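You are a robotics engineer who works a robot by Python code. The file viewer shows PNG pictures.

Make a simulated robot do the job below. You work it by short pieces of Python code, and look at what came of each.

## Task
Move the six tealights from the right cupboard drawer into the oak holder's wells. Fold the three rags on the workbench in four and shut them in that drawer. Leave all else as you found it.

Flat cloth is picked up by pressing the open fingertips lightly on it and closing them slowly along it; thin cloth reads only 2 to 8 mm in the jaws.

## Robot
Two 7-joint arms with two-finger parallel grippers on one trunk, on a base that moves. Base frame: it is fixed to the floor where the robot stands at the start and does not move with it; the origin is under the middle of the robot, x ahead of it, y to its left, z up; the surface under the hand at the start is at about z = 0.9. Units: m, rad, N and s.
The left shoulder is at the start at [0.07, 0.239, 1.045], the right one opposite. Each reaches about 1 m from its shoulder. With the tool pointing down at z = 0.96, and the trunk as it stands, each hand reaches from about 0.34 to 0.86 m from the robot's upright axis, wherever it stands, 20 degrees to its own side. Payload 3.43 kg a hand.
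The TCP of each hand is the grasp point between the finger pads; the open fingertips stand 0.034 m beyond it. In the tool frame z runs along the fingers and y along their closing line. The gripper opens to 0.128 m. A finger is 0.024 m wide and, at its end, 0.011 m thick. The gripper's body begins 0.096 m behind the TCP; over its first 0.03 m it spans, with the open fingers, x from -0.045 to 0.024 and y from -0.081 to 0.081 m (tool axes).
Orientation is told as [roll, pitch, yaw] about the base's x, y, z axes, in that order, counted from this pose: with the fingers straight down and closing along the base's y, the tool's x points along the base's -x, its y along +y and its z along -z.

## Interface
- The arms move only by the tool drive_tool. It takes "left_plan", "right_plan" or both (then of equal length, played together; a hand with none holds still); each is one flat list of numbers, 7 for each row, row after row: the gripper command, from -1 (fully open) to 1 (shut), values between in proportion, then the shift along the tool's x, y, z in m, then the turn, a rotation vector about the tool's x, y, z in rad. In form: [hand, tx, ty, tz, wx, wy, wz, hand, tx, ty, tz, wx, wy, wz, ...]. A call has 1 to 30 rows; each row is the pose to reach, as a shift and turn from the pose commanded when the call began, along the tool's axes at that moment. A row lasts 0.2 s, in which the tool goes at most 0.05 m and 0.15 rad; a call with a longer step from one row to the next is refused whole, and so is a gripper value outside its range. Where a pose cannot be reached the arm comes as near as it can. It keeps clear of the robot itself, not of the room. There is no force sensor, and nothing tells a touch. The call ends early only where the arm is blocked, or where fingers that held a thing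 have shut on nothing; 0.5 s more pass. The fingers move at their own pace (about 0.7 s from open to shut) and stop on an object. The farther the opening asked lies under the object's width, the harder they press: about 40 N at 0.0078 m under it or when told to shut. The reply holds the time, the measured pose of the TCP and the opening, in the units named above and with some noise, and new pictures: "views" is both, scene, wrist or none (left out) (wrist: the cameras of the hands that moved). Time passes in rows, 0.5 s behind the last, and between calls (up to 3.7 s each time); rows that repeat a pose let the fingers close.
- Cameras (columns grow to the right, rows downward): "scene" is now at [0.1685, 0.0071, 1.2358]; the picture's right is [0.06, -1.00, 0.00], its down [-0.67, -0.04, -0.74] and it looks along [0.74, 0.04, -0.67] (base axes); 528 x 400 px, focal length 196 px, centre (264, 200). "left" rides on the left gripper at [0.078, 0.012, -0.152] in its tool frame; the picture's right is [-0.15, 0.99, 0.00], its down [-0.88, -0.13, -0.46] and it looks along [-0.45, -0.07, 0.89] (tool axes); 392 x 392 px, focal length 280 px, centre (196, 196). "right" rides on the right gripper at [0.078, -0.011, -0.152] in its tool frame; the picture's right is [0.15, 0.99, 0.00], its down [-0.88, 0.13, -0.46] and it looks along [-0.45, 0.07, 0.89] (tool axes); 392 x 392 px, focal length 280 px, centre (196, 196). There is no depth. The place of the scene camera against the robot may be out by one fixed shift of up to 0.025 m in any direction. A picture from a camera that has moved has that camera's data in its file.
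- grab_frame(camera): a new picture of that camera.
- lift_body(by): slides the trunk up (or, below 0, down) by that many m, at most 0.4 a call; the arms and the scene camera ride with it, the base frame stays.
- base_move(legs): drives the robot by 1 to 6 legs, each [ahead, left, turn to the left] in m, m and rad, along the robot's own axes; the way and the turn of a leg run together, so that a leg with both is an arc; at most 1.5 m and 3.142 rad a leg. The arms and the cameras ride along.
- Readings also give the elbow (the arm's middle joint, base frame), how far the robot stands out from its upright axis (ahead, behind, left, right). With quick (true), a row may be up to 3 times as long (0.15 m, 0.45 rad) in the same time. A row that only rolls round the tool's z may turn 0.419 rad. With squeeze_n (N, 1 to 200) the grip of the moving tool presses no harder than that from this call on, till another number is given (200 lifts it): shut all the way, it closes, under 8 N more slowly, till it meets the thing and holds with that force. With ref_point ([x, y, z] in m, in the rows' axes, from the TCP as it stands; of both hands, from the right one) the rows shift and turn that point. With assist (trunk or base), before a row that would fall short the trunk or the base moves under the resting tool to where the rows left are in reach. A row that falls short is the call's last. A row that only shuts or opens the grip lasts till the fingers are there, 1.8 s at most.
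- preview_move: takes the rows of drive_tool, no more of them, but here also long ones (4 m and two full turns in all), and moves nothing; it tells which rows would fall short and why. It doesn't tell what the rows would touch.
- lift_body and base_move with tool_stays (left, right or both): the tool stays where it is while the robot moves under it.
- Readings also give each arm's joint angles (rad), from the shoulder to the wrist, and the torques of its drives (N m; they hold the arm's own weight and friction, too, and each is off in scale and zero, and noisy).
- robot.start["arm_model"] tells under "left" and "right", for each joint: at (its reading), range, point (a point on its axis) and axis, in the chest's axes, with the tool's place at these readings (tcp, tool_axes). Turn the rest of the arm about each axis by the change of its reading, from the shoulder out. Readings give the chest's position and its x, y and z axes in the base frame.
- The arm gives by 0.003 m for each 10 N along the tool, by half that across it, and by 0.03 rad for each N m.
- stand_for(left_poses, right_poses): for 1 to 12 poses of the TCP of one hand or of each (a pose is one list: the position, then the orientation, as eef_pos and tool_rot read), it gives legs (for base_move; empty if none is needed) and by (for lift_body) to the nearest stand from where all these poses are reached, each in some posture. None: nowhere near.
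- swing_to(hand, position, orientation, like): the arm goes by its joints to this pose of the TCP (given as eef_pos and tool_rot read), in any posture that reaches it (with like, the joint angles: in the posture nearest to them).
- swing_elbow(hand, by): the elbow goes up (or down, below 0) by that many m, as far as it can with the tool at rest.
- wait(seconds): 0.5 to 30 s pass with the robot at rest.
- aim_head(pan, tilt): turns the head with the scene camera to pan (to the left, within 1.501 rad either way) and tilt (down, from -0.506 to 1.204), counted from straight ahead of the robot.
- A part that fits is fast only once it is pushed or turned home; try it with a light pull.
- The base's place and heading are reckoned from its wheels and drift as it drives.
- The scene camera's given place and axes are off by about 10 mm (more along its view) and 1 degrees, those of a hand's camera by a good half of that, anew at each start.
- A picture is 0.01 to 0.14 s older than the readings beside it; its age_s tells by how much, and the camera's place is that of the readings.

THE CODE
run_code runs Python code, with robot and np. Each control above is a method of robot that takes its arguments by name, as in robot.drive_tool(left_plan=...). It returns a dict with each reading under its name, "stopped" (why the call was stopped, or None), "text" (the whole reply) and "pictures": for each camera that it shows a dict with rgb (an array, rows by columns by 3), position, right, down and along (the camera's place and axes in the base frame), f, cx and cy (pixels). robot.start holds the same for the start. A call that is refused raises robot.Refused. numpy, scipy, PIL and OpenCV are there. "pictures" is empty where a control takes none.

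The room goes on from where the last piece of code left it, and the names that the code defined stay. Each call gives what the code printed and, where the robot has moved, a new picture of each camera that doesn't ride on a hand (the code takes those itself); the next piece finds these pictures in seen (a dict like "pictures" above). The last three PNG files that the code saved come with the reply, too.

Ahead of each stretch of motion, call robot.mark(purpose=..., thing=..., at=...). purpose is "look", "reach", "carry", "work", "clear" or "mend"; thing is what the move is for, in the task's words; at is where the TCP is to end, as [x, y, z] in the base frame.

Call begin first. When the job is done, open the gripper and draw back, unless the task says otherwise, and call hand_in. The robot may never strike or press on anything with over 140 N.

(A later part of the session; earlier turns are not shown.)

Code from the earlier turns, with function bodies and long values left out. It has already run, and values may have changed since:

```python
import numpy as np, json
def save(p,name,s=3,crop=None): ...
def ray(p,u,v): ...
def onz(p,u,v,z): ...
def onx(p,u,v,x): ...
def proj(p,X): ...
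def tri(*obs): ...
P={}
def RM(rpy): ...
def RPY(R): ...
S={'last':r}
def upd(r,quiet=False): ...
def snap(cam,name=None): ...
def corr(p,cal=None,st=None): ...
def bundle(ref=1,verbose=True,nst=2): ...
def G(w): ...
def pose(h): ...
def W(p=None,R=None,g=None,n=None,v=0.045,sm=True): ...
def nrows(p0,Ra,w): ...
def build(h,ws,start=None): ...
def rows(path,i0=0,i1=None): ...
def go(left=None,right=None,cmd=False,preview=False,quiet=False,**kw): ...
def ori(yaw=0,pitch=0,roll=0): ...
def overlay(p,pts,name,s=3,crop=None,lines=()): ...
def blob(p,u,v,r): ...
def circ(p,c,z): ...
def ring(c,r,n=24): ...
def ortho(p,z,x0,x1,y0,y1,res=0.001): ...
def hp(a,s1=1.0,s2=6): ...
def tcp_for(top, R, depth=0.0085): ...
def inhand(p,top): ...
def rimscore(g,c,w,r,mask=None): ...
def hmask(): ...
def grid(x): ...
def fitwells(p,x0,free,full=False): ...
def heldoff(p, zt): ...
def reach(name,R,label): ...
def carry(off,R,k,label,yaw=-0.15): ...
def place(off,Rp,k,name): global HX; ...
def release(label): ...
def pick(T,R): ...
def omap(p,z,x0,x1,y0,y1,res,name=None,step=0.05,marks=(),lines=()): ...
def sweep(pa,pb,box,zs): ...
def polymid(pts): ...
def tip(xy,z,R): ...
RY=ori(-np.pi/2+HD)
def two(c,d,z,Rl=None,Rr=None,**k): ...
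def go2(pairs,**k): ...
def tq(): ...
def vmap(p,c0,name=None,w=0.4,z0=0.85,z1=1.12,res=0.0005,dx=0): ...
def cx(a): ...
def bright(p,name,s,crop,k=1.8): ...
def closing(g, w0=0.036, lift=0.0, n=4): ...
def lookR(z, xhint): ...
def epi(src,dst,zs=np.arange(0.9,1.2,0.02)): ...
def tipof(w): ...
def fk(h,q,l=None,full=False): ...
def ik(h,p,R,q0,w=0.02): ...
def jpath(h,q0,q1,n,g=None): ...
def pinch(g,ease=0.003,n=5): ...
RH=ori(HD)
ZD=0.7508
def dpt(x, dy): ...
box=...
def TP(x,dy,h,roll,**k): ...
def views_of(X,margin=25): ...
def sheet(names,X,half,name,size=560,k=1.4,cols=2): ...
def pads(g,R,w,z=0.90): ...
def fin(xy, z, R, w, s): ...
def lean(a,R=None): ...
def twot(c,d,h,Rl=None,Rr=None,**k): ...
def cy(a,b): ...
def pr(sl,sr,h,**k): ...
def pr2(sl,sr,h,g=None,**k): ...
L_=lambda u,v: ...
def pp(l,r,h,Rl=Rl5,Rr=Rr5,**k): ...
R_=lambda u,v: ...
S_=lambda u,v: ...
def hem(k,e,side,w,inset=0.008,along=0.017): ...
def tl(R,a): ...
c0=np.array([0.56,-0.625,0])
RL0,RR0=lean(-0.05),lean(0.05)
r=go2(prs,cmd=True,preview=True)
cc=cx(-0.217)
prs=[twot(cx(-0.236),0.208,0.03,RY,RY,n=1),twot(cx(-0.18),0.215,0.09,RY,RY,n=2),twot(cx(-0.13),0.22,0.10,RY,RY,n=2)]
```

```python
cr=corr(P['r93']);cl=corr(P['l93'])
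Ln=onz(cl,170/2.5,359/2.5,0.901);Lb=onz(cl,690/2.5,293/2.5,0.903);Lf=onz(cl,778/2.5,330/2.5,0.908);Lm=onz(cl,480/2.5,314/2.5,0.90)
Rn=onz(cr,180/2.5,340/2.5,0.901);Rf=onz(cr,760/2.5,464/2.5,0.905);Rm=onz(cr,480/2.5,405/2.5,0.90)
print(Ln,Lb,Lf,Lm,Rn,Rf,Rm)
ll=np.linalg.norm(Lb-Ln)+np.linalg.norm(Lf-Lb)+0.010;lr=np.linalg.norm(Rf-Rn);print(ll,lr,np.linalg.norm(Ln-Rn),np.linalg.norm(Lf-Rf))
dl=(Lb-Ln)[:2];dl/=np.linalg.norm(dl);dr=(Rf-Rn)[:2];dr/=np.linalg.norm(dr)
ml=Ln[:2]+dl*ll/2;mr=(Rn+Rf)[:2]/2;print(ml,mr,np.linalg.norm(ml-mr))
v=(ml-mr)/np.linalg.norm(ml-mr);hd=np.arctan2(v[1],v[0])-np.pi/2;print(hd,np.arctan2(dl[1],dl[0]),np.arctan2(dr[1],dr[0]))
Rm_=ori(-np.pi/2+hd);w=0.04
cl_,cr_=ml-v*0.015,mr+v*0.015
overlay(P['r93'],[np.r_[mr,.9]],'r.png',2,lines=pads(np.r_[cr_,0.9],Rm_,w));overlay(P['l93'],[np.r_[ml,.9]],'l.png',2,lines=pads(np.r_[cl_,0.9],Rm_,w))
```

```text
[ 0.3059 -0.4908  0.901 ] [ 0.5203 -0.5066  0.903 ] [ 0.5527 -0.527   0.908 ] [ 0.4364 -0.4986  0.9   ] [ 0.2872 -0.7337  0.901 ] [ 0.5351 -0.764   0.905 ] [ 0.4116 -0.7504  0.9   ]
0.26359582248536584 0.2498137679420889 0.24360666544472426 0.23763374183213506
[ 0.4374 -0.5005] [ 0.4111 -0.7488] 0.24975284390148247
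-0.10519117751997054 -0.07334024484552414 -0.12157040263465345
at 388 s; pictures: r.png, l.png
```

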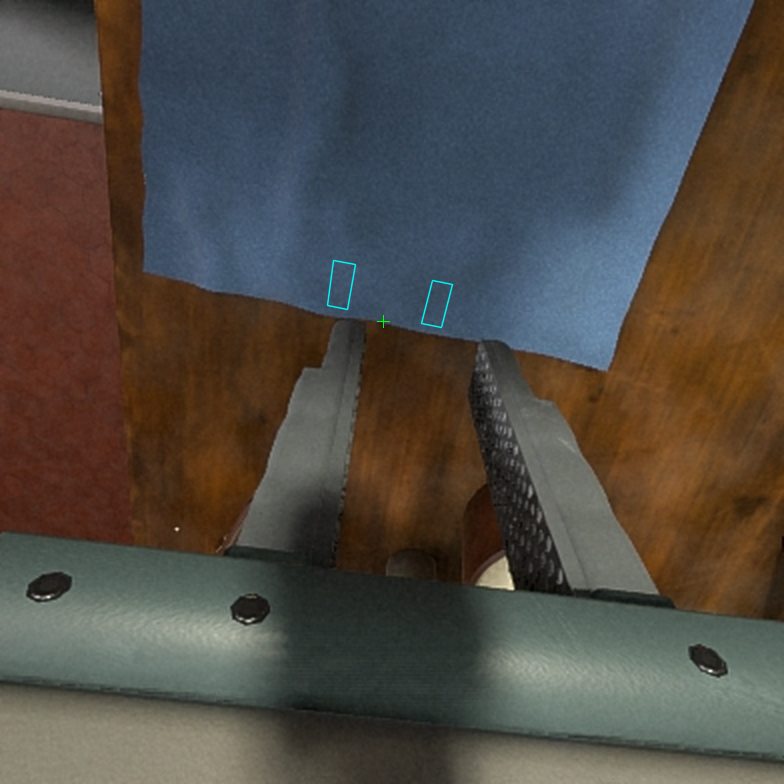

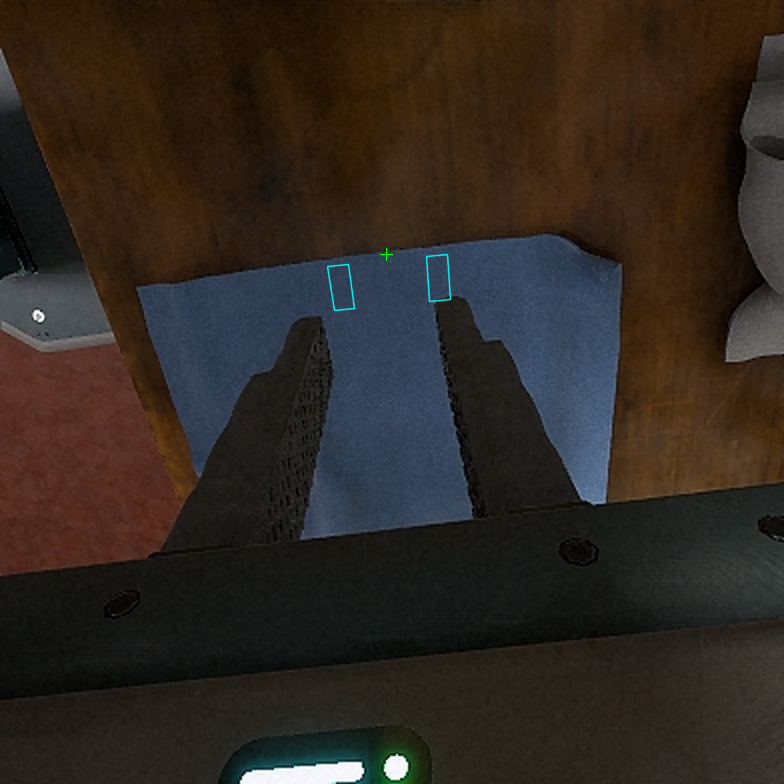

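```python
ml=Ln[:2]+dl*0.1265;v=(ml-mr)/np.linalg.norm(ml-mr);hd=np.arctan2(v[1],v[0])-np.pi/2;Rm_=ori(-np.pi/2+hd)
cl_,cr_=ml-v*0.015,mr+v*0.015;dsep=np.linalg.norm(cl_-cr_);print(dsep)
gl,gr=tip(cl_,0.8983,Rm_),tip(cr_,0.8983,Rm_)
go(left=[W(gl+[0,0,0.014],Rm_,n=3),W(gl,n=2,sm=False)]+pinch(gl,0.001,5),right=[W(gr+[0,0,0.014],Rm_,n=3),W(gr,n=2,sm=False)]+pinch(gr,0.001,5),cmd=True,views='none')
l=S['last']
if min(l['left_finger_gap'],l['right_finger_gap'])>0.001:
    c0=np.array([0.52,-0.63,0]);cm=(cl_+cr_)/2
    prs=[pp(cl_+[0.003,0],cr_+[0.003,0],0.04,Rm_,Rm_,n=2),twot(cm+[0.03,0],dsep,0.115,RY,RY,n=3),twot(cx(0),dsep+0.001,0.135,RY,RY,n=3)]
    robot.mark(purpose='work',thing='blue rag, first fold',at=prs[-1][0]['p'].round(4).tolist())
    go2(prs,cmd=True,views='none')
snap('right','r94');snap('left','l94');snap('scene','s94')
save(P['r94'],'r.png',2);bright(P['l94'],'l.png',2,(0,0,392,392),1.8);vmap(P['s94'],c0,'s.png',w=0.4,z0=0.85,z1=1.12);print()
```

```text
0.21964029493644943
t 391.2 stopped None | base [-0.1139, -0.4305, -0.054] chest z 1.2237
  left [0.4302, -0.5153, 0.9357] [0.002, 0.009, -1.655] gap 0.0022 q [1.576, 0.168, -1.714, 1.691, 1.555, -1.436, -0.073] elb [0.397, -0.182, 1.2219]
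  right [0.4116, -0.7344, 0.9353] [0.002, -0.005, -1.651] gap 0.0022 q [1.847, 0.833, -2.096, 2.004, -1.538, 1.21, -0.431] elb [0.225, -0.99, 1.292]
t 393.4 stopped None | base [-0.1139, -0.4305, -0.054] chest z 1.2241
  left [0.5253, -0.5202, 1.0668] [-0.002, 0.009, -1.628] gap 0.0022 q [1.728, 0.108, -1.593, 1.332, 1.717, -1.607, -0.349] elb [0.392, -0.207, 1.291]
  right [0.5132, -0.7398, 1.067] [0.0, 0.0, -1.625] gap 0.0022 q [1.976, 0.71, -1.983, 1.63, -1.278, 1.417, -0.738] elb [0.247, -0.95, 1.348]
at 394 s; pictures: scene, r.png, l.png, s.png
```

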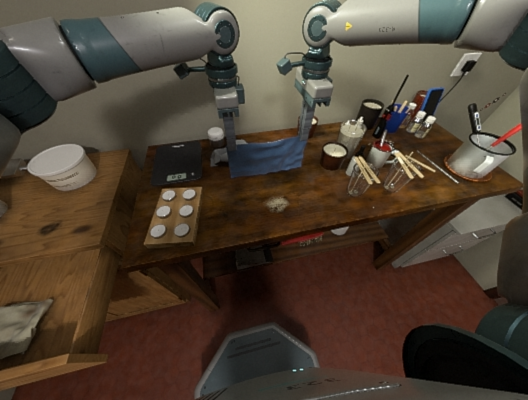

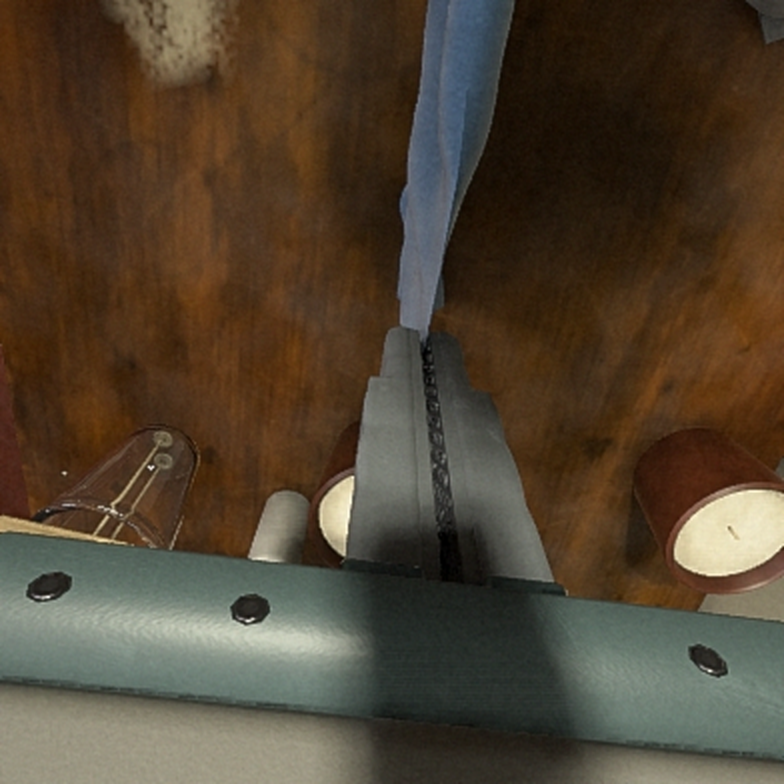

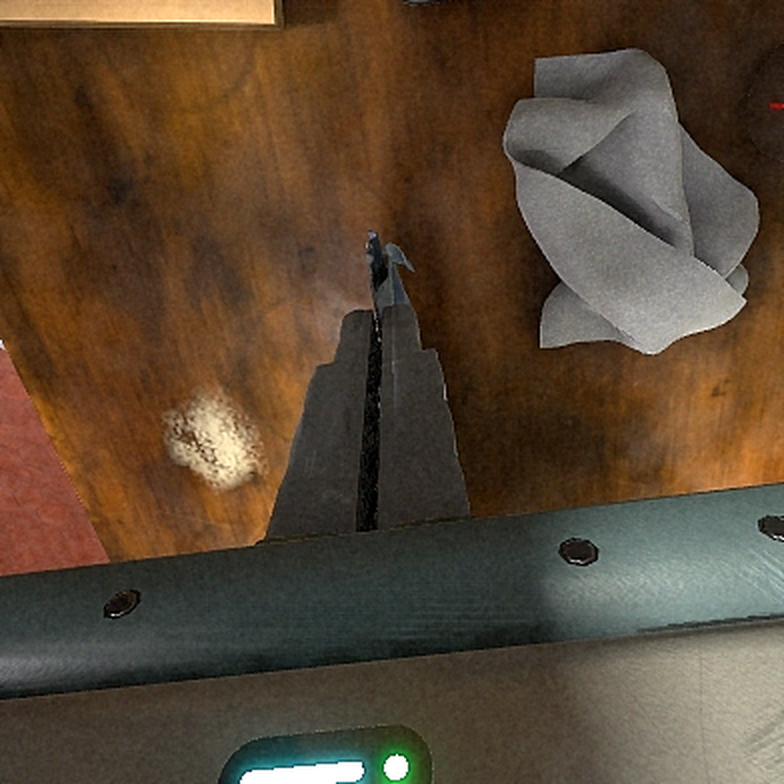

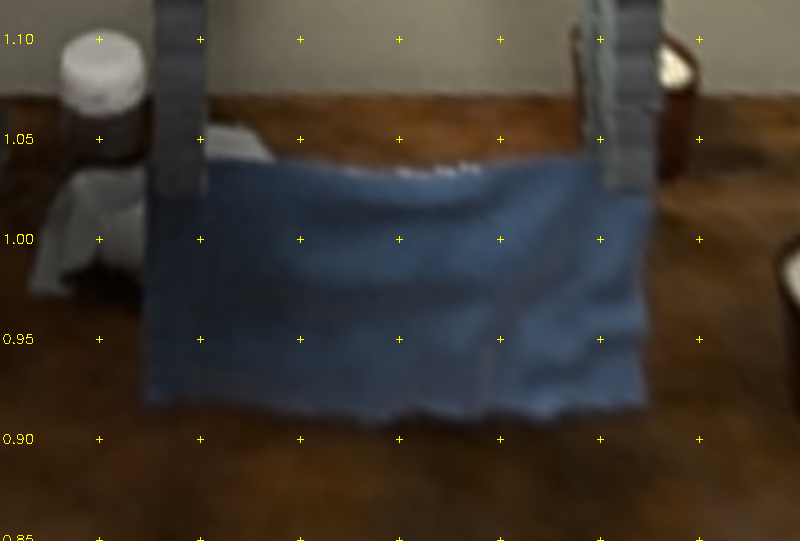

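```python
d=dsep+0.002
prs=[twot(cx(-0.012),d,0.108,RY,RY,n=2),twot(cx(-0.05),d,0.083,RY,RY,n=2),twot(cx(-0.115),d,0.028,RY,RY,n=4),twot(cx(-0.132),d,0.011,RY,RY,n=2,sm=False)]
go2(prs,cmd=True,views='none',quiet=True)
prs=[twot(cx(-0.132),d,0.011,RY,RY,g=G(0.026),n=1,sm=False),twot(cx(-0.137),d+0.002,0.04,RY,RY,n=1),twot(cx(-0.11),d+0.01,0.085,RY,RY,n=2)]
robot.mark(purpose='clear',thing='blue rag',at=prs[-1][0]['p'].round(4).tolist())
go2(prs,cmd=True,views='none')
snap('right','r95');snap('left','l95');snap('scene','s95')
save(P['r95'],'r.png',2.5);bright(P['l95'],'l.png',2.5,(0,0,392,392),1.8);omap(P['s95'],0.90,0.27,0.65,-0.80,-0.40,0.0005,'s.png');print()
```

```text
t 399.1 stopped None | base [-0.1139, -0.4305, -0.054] chest z 1.2244
  left [0.4163, -0.5082, 1.017] [-0.003, 0.009, -1.628] gap 0.0262 q [1.688, 0.194, -1.634, 1.758, 1.676, -1.518, -0.014] elb [0.394, -0.171, 1.272]
  right [0.4029, -0.7399, 1.0168] [0.0, 0.002, -1.625] gap 0.0262 q [1.991, 0.876, -2.049, 2.04, -1.398, 1.321, -0.494] elb [0.199, -1.001, 1.332]
at 399 s; pictures: scene, r.png, l.png, s.png
```

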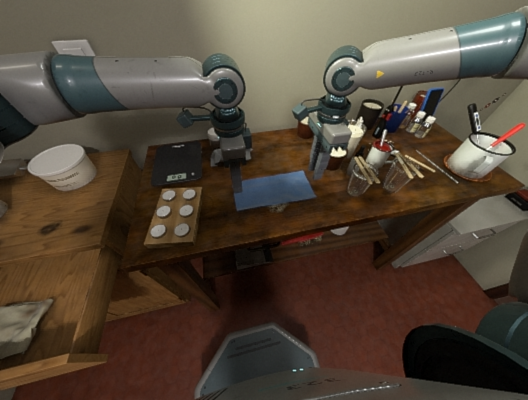

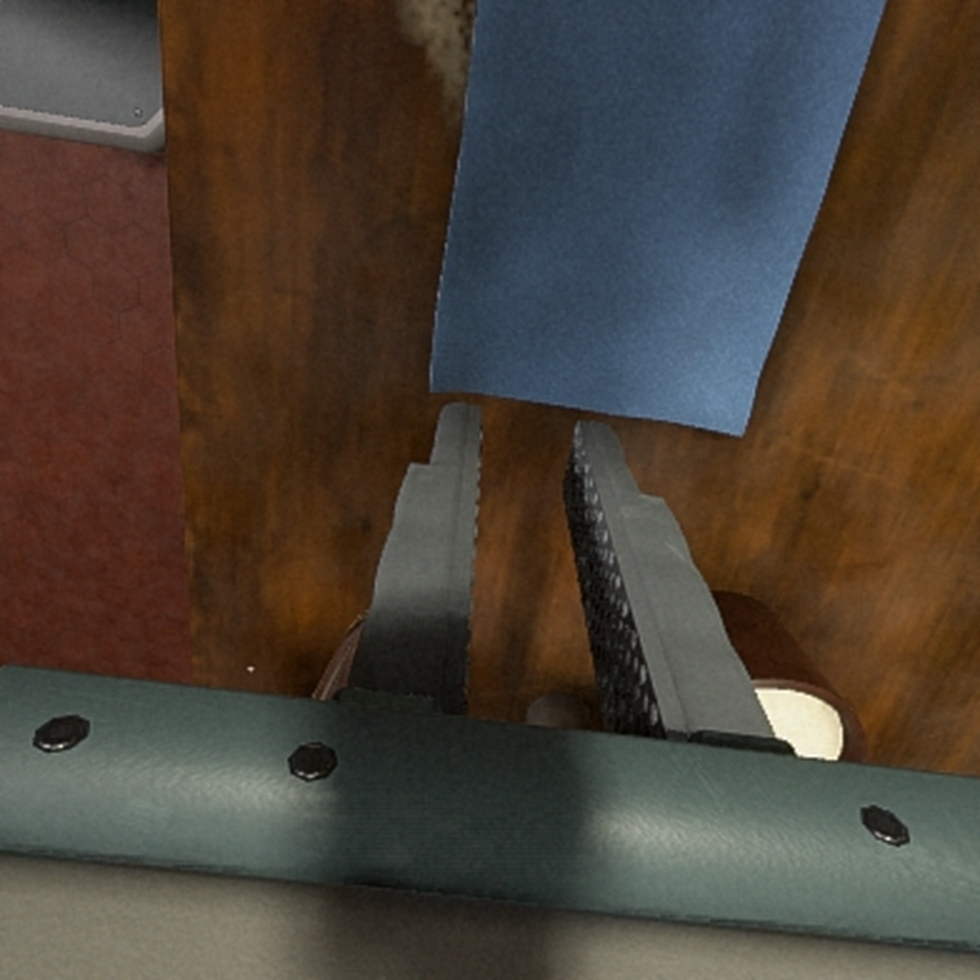

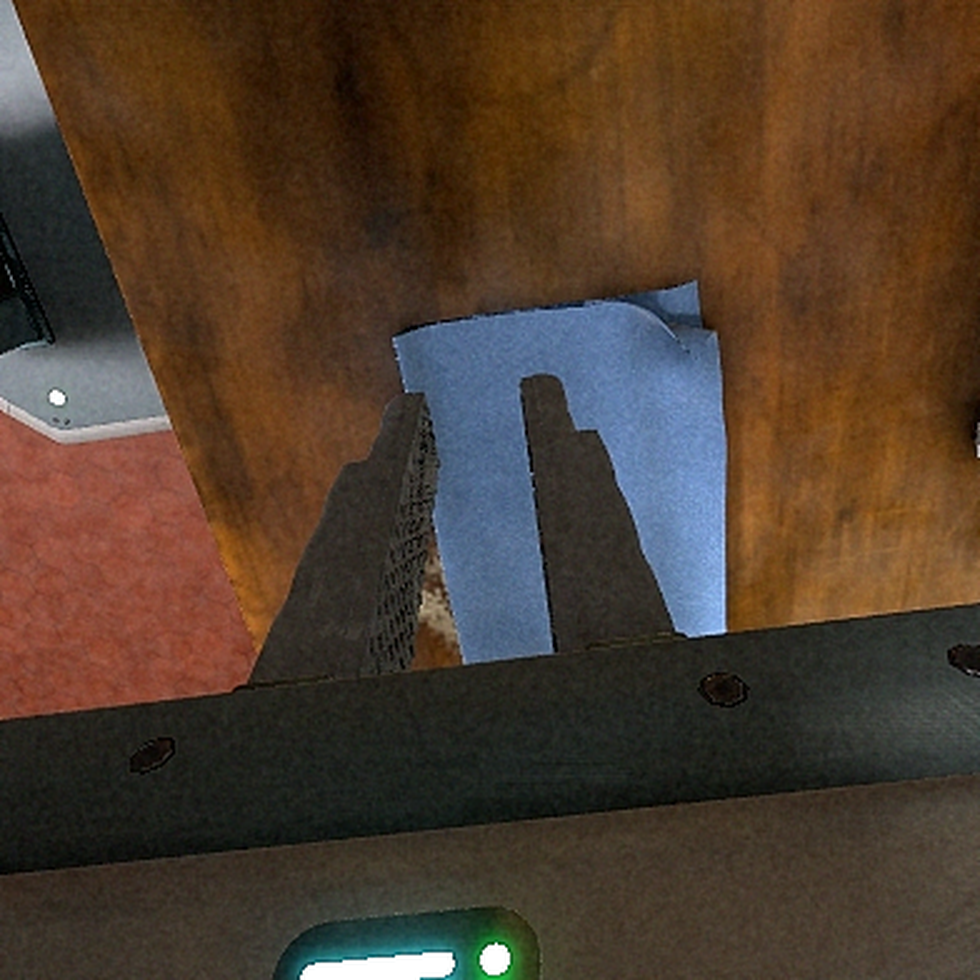

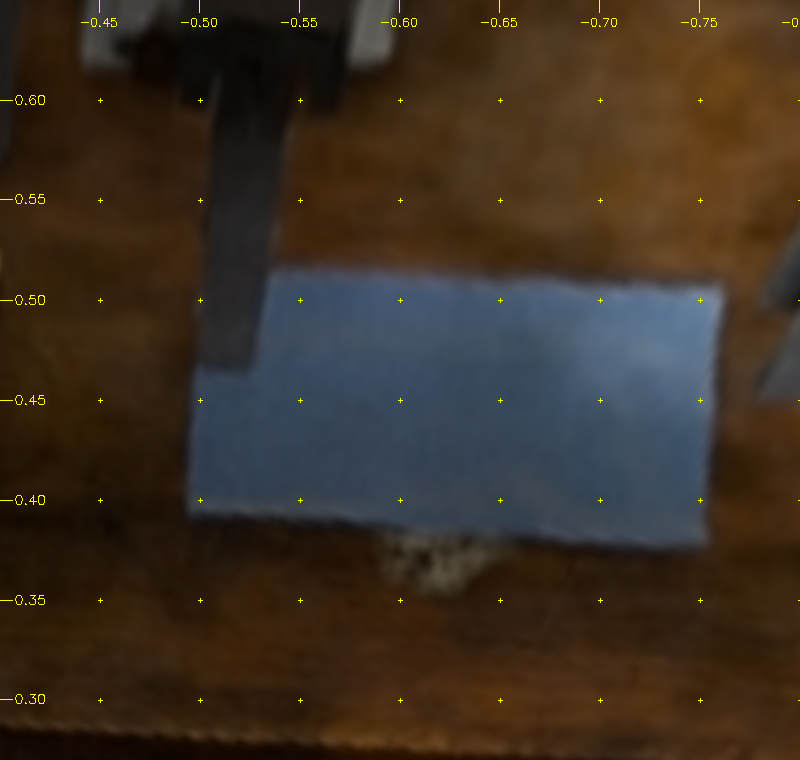

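```python
cr=corr(P['r95']);cl=corr(P['l95'])
A=onz(cl,392/2.5,338/2.5,0.905);B=onz(cl,696/2.5,281/2.5,0.901);D=onz(cr,431/2.5,391/2.5,0.905);E=onz(cr,743/2.5,436/2.5,0.904)
print(A,B,D,E)
m0,m1=(A+D)/2,(B+E)/2;hd=(np.arctan2(*(A-D)[:2][::-1])+np.arctan2(*(B-E)[:2][::-1]))/2-np.pi/2
cm=(m0+(m1-m0)*0.47)[:2];print(m0,m1,hd,cm)
R2=ori(hd);g2=tip(cm,0.8987,R2)
L=[W((0.425,-0.535,1.02),ori(-1.15),g=G(0.04)),W(g2+[0,0,0.05],R2,g=G(0.066)),W(g2+[0,0,0.008],R2,n=2),W(g2,R2,n=1,sm=False)]+pinch(g2,0.0015,7)
Rr=[W((0.46,-0.775,1.07),RY,n=2),W((0.56,-0.79,1.10),RY,g=G(0.036),n=3)]
r=go(left=L,right=Rr,cmd=True,preview=True)
if 'every row' in r['text']:
    robot.mark(purpose='work',thing='blue rag, second fold',at=g2.round(4).tolist())
    go(left=L,right=Rr,cmd=True,views='none')
    snap('scene','s96');snap('left','l96');snap('right','r96')
    omap(P['s96'],0.90,0.27,0.65,-0.80,-0.40,0.0005,'s.png');bright(P['l96'],'l.png',2.5,(0,0,392,392),1.8);save(P['r96'],'r.png',2)
```

```text
[ 0.3829 -0.4965  0.905 ] [ 0.5001 -0.4995  0.901 ] [ 0.3712 -0.7498  0.905 ] [ 0.4978 -0.7576  0.904 ]
[ 0.377  -0.6232  0.905 ] [ 0.499  -0.6285  0.9025] -0.027719717181426073 [ 0.4344 -0.6257]
rows 23 every row is in reach
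t 410.3 stopped None | base [-0.1139, -0.4306, -0.054] chest z 1.2245
  left [0.434, -0.6261, 0.9362] [0.002, 0.002, -0.028] gap 0.0051 q [1.611, -0.096, -1.765, 1.395, 1.644, -1.384, 1.51] elb [0.386, -0.294, 1.235]
  right [0.5597, -0.7901, 1.0998] [0.002, -0.002, -1.625] gap 0.0355 q [1.979, 0.684, -1.974, 1.381, -1.243, 1.497, -0.953] elb [0.253, -0.941, 1.352]
at 410 s; pictures: scene, s.png, l.png, r.png
```

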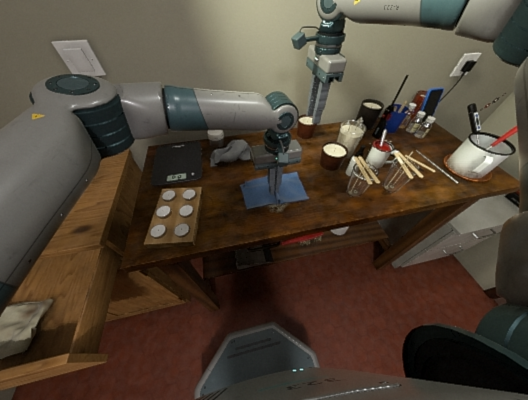

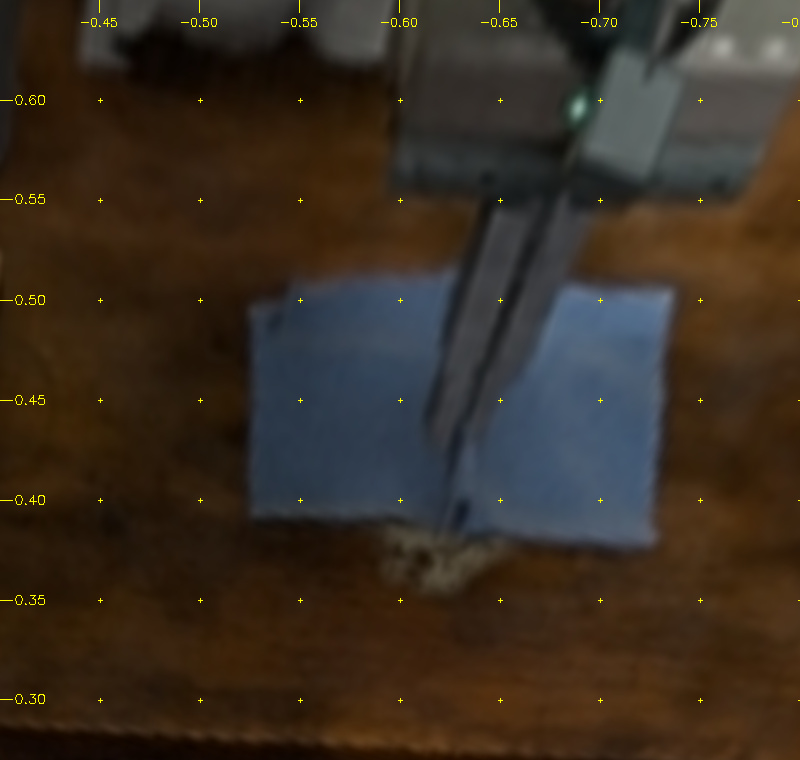

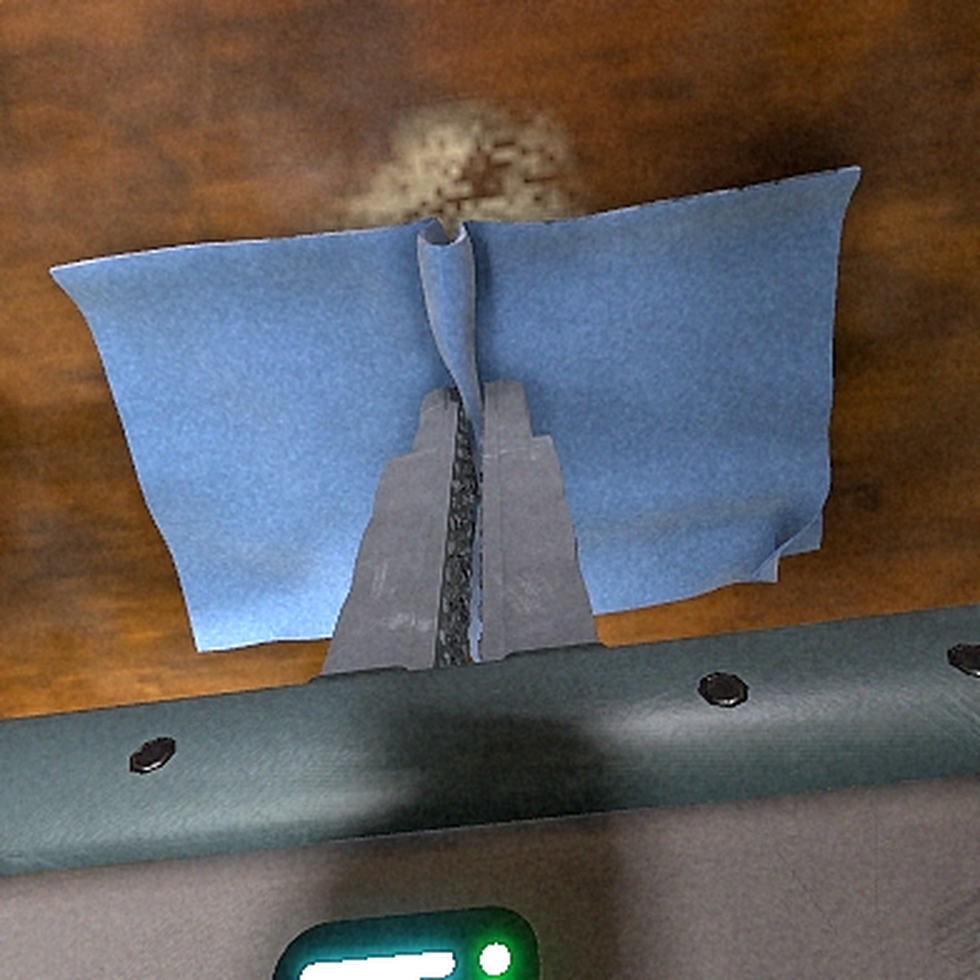

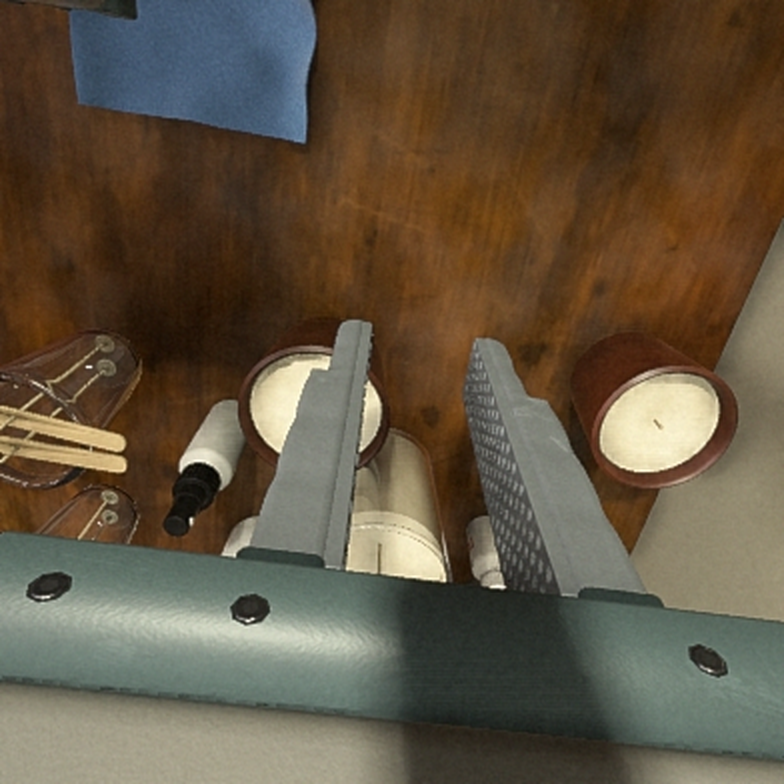

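```python
go(left=[W(g2+[0,0,0.045],n=3)],cmd=True,views='none')
snap('scene','s97');snap('left','l97');snap('right','r97')
bright(P['s97'],'s.png',8,(225,145,335,225),1.5);bright(P['l97'],'l.png',2.5,(0,0,392,392),1.8);print()
```

```text
t 411.5 stopped None | base [-0.1139, -0.4305, -0.054] chest z 1.2244
  left [0.434, -0.6257, 0.9769] [0.004, 0.005, -0.028] gap 0.0048 q [1.66, -0.087, -1.714, 1.405, 1.684, -1.438, 1.508] elb [0.385, -0.291, 1.2579]
  right [0.5602, -0.7904, 1.0996] [0.002, -0.002, -1.625] gap 0.0355 q [1.979, 0.684, -1.974, 1.382, -1.243, 1.499, -0.951] elb [0.253, -0.941, 1.352]
at 412 s; pictures: scene, s.png, l.png
```

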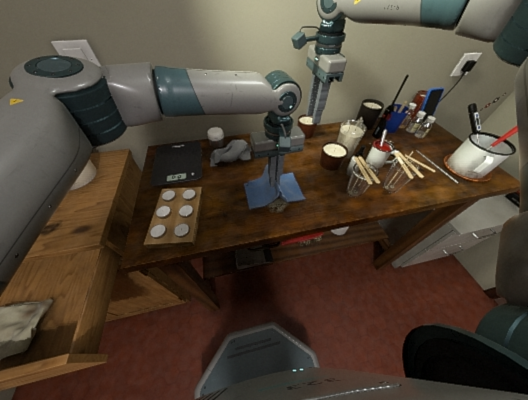

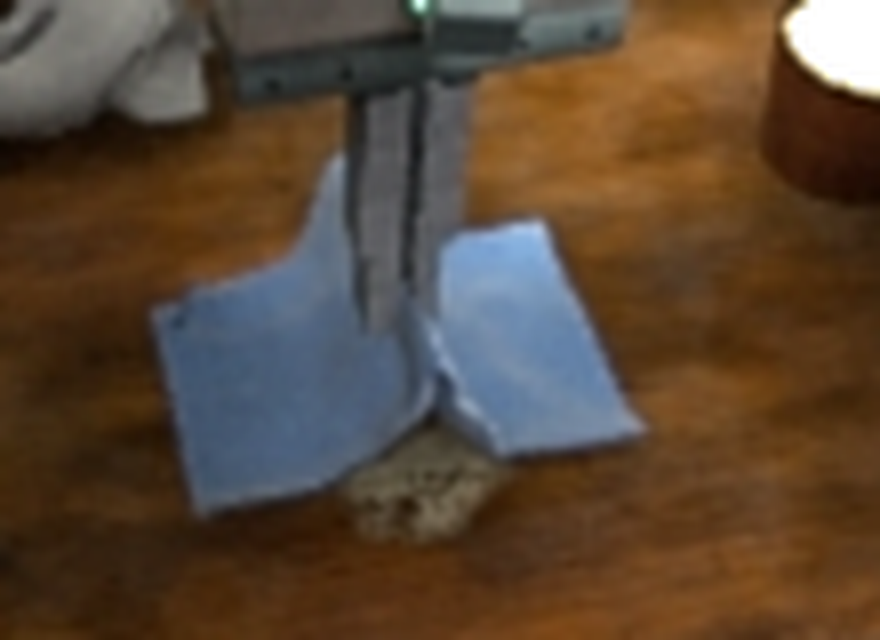

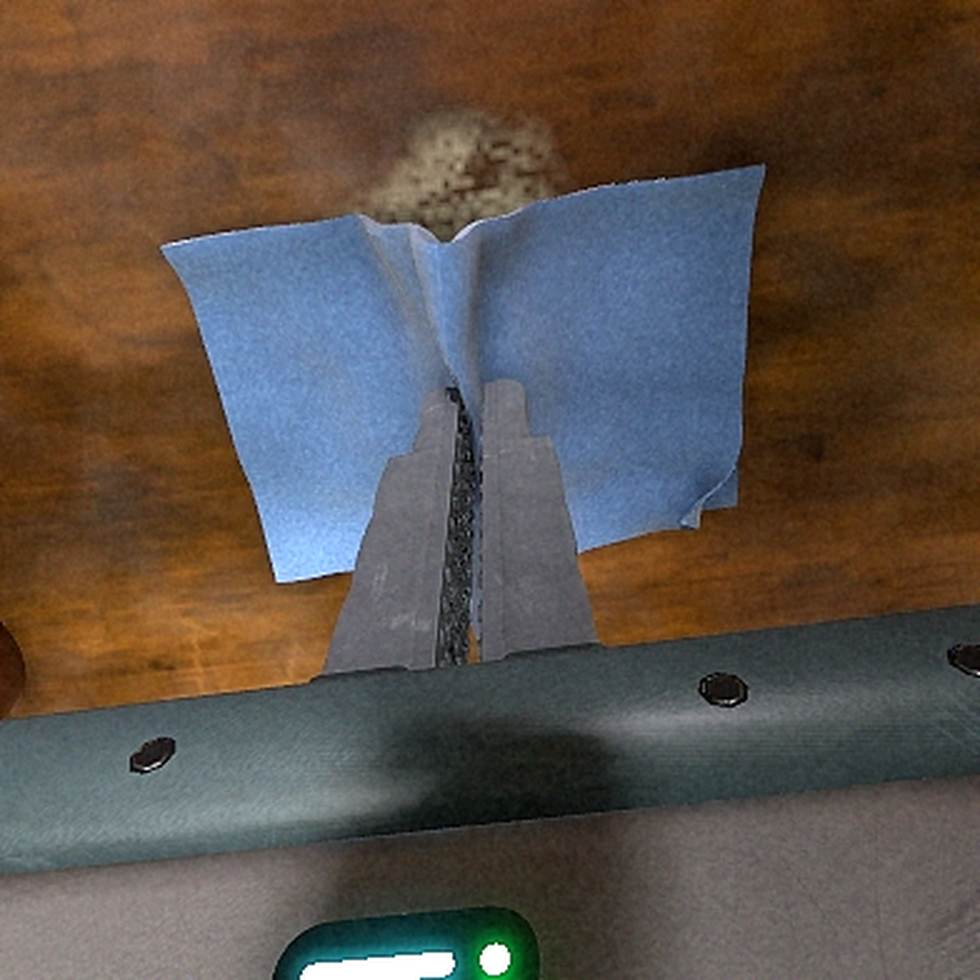

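```python
X=0.275
p_in=tip(dpt(X,-0.143),ZD+0.135,RH)
L=[W((0.432,-0.62,1.05),n=2),W((0.41,-0.56,1.10),RH),W((0.335,-0.28,1.10)),W(p_in+[0.012,-0.02,0.13]),W(p_in+[0,0,0.06],n=2),W(p_in,n=3,sm=False)]
lay=[TP(X,-0.14,0.10,-0.08,n=2),TP(X,-0.118,0.078,-0.25,n=2),TP(X,-0.062,0.032,-0.55,n=4),TP(X,-0.044,0.02,-0.55,n=2,sm=False)]
r=go(left=L+lay,cmd=True,preview=True)
if 'every row' in r['text']:
    robot.mark(purpose='carry',thing='blue rag, to the drawer',at=lay[-1]['p'].round(4).tolist())
    go(left=L,cmd=True,views='none')
    snap('scene','s98');snap('left','l98')
    overlay(P['l98'],[np.r_[dpt(X,-0.143),ZD]],'l.png',2,lines=[box]);bright(P['s98'],'s.png',6,(0,180,160,340),1.6);print()
```

```text
rows 32 every row is in reach
t 417.1 stopped None | base [-0.1139, -0.4305, -0.054] chest z 1.2237
  left [0.2665, -0.0361, 0.9209] [0.0, 0.0, -0.052] gap 0.0048 q [1.518, 1.499, -1.751, 2.419, 1.389, -1.419, 0.939] elb [0.054, 0.223, 1.215]
  right [0.56, -0.7884, 1.1001] [0.002, -0.004, -1.625] gap 0.0355 q [1.977, 0.682, -1.974, 1.374, -1.243, 1.499, -0.956] elb [0.254, -0.941, 1.351]
at 418 s; pictures: scene, l.png, s.png
```

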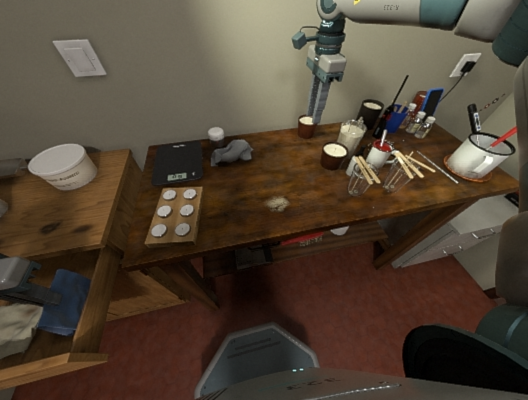

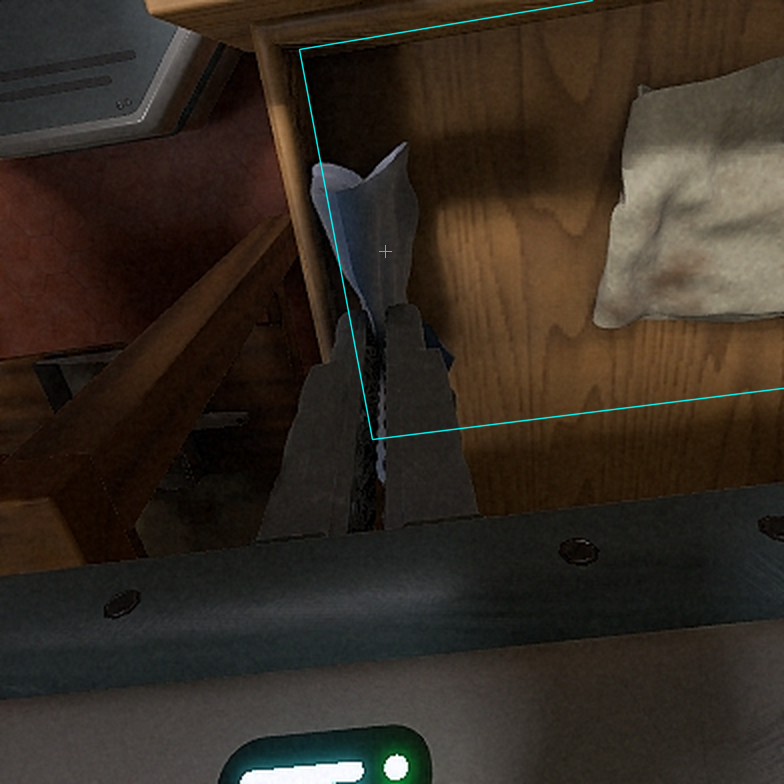

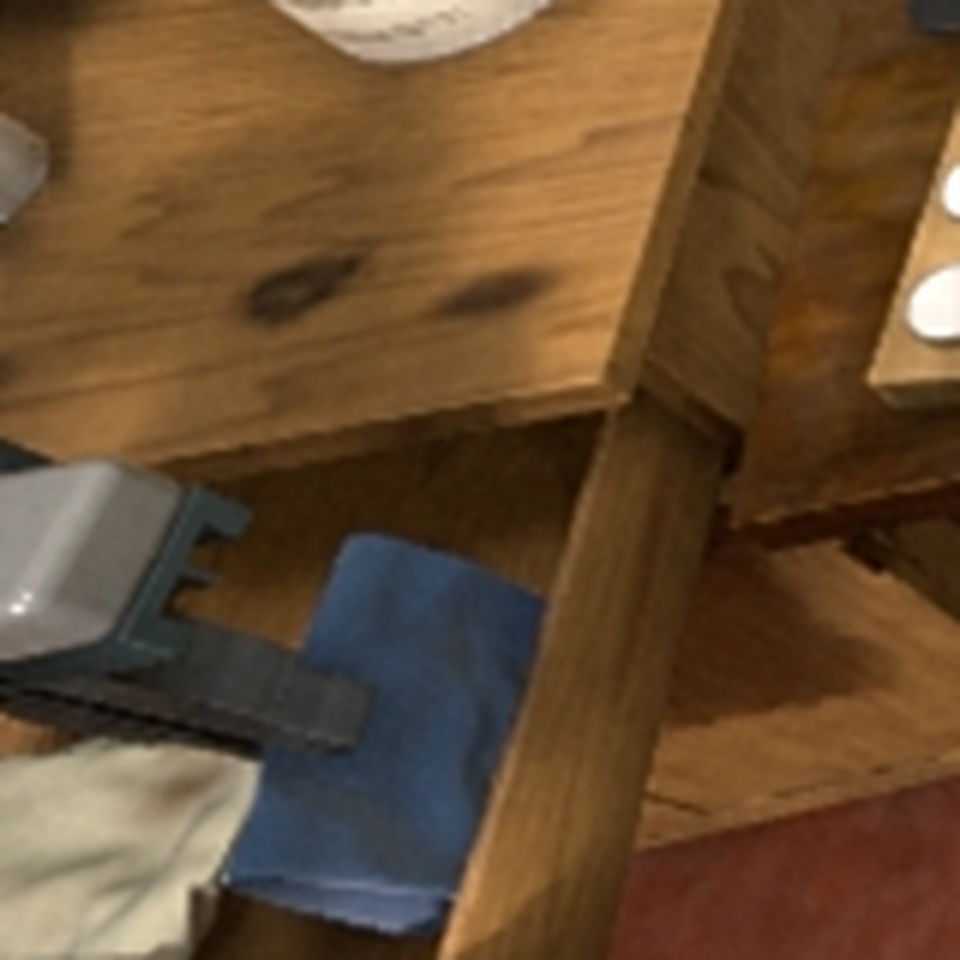

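```python
lay=[TP(X,-0.14,0.102,-0.08,n=2),TP(X,-0.115,0.078,-0.25,n=2),TP(X,-0.056,0.033,-0.55,n=4),TP(X,-0.036,0.022,-0.55,n=2,sm=False)]
go(left=lay,cmd=True,views='none',quiet=True)
snap('left','l99')
off=[TP(X,-0.036,0.023,-0.55,g=G(0.022),n=1,sm=False),TP(X,0.003,0.042,-0.55,n=3),TP(X,0.0,0.10,-0.4,n=2),TP(X+0.005,-0.04,0.18,-0.1,n=3)]
robot.mark(purpose='clear',thing='blue rag',at=off[-1]['p'].round(4).tolist())
go(left=off,cmd=True,views='none')
snap('left','l100');snap('scene','s100')
bright(P['l100'],'l.png',2.5,(0,0,392,300),1.9);bright(P['s100'],'s.png',6,(0,230,140,380),1.8)
omap(P['l100'],ZD+0.006,0.14,0.42,-0.08,0.30,0.0005,'m.png');print()
```

```text
t 423.0 stopped None | base [-0.1138, -0.4306, -0.054] chest z 1.2237
  left [0.2774, 0.0697, 0.9667] [-0.092, -0.002, -0.054] gap 0.0218 q [1.401, 1.703, -1.484, 2.175, 1.625, -1.445, 0.468] elb [-0.032, 0.232, 1.231]
  right [0.56, -0.7876, 1.1004] [0.002, -0.004, -1.623] gap 0.0355 q [1.977, 0.682, -1.974, 1.374, -1.243, 1.499, -0.956] elb [0.254, -0.94, 1.351]
at 423 s; pictures: scene, l.png, s.png, m.png
```

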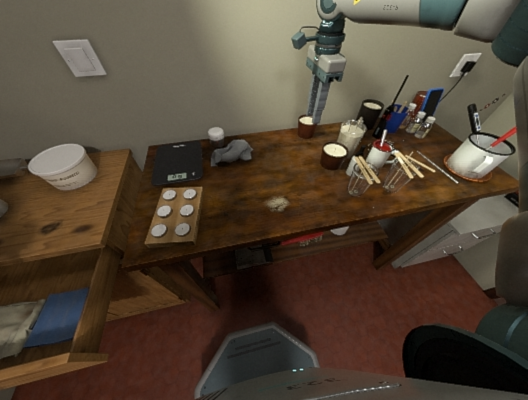

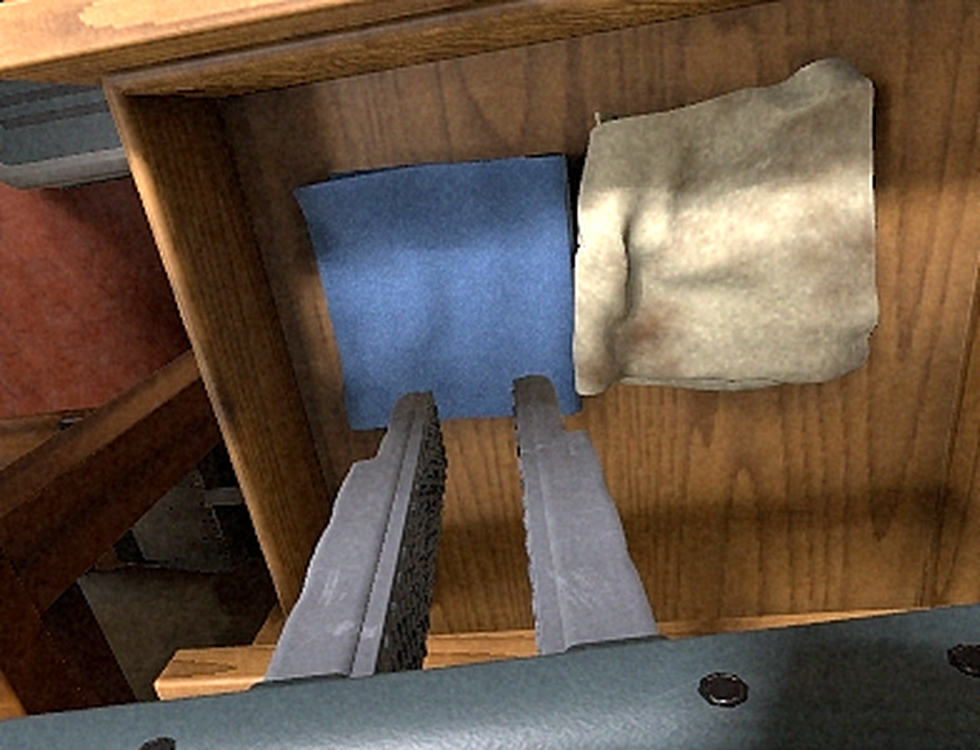

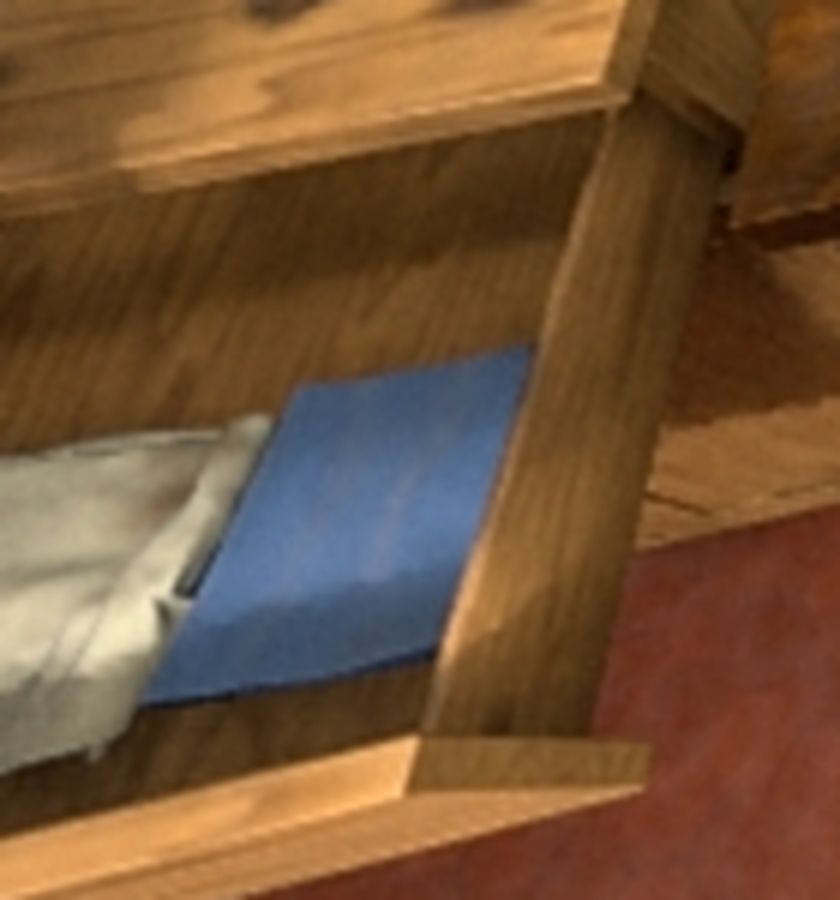

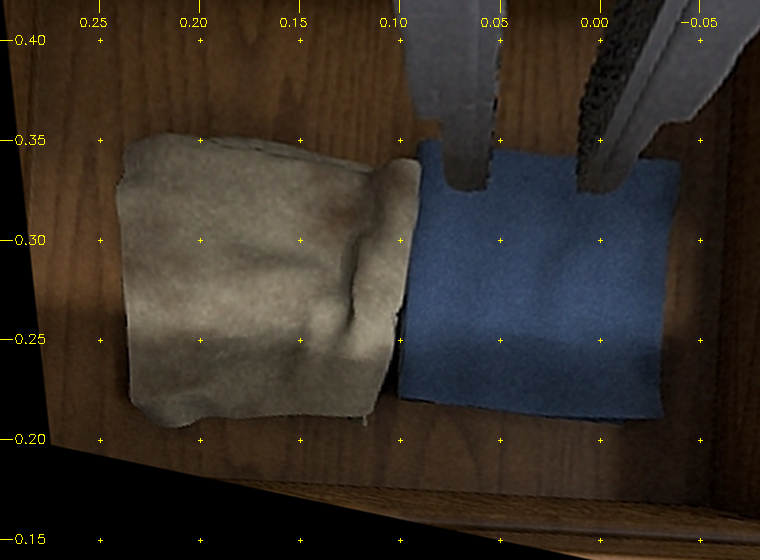

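```python
Xg=[0.665,-0.525,0.915]
for o in views_of(Xg,50)[:24]:print(o)
sheet(['l78','l77','l94','r78'],Xg,0.11,'a.png',600,2.0)
```

```text
(1492, 'l80', [0.38, -0.44, -0.81], (336, 143))
(1113, 'l77', [0.35, -0.38, -0.86], (322, 88))
(1057, 'l78', [0.3, -0.55, -0.78], (308, 153))
(943, 'l94', [0.36, -0.23, -0.9], (322, 108))
(906, 'r78', [0.57, 0.43, -0.7], (332, 202))
(613, 'r50', [0.79, 0.38, -0.49], (309, 164))
(612, 'r49', [0.79, 0.38, -0.49], (309, 164))
(595, 'l52', [0.56, 0.06, -0.83], (61, 181))
(570, 'l51', [0.36, 0.19, -0.91], (143, 166))
(547, 'r48', [0.78, 0.42, -0.47], (300, 151))
(532, 'r44', [0.8, 0.48, -0.37], (154, 248))
(501, 'r43', [0.67, 0.64, -0.38], (188, 226))
(499, 'r79', [0.66, 0.31, -0.69], (307, 242))
(490, 'l49', [0.53, -0.0, -0.85], (310, 214))
(490, 'l48', [0.53, -0.0, -0.85], (311, 214))
(489, 'l47', [0.53, -0.0, -0.85], (310, 214))
(489, 'l46', [0.53, -0.0, -0.85], (310, 214))
(489, 'l45', [0.53, -0.0, -0.85], (310, 214))
(489, 'l44', [0.53, -0.0, -0.85], (311, 214))
(489, 'l43', [0.53, -0.0, -0.85], (310, 214))
(357, 's0', [0.63, -0.67, -0.4], (465, 174))
(272, 's1', [0.71, -0.57, -0.42], (234, 143))
(261, 's77', [0.8, -0.07, -0.6], (230, 150))
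(261, 's72', [0.8, -0.07, -0.6], (230, 150))
at 423 s; pictures: a.png
```

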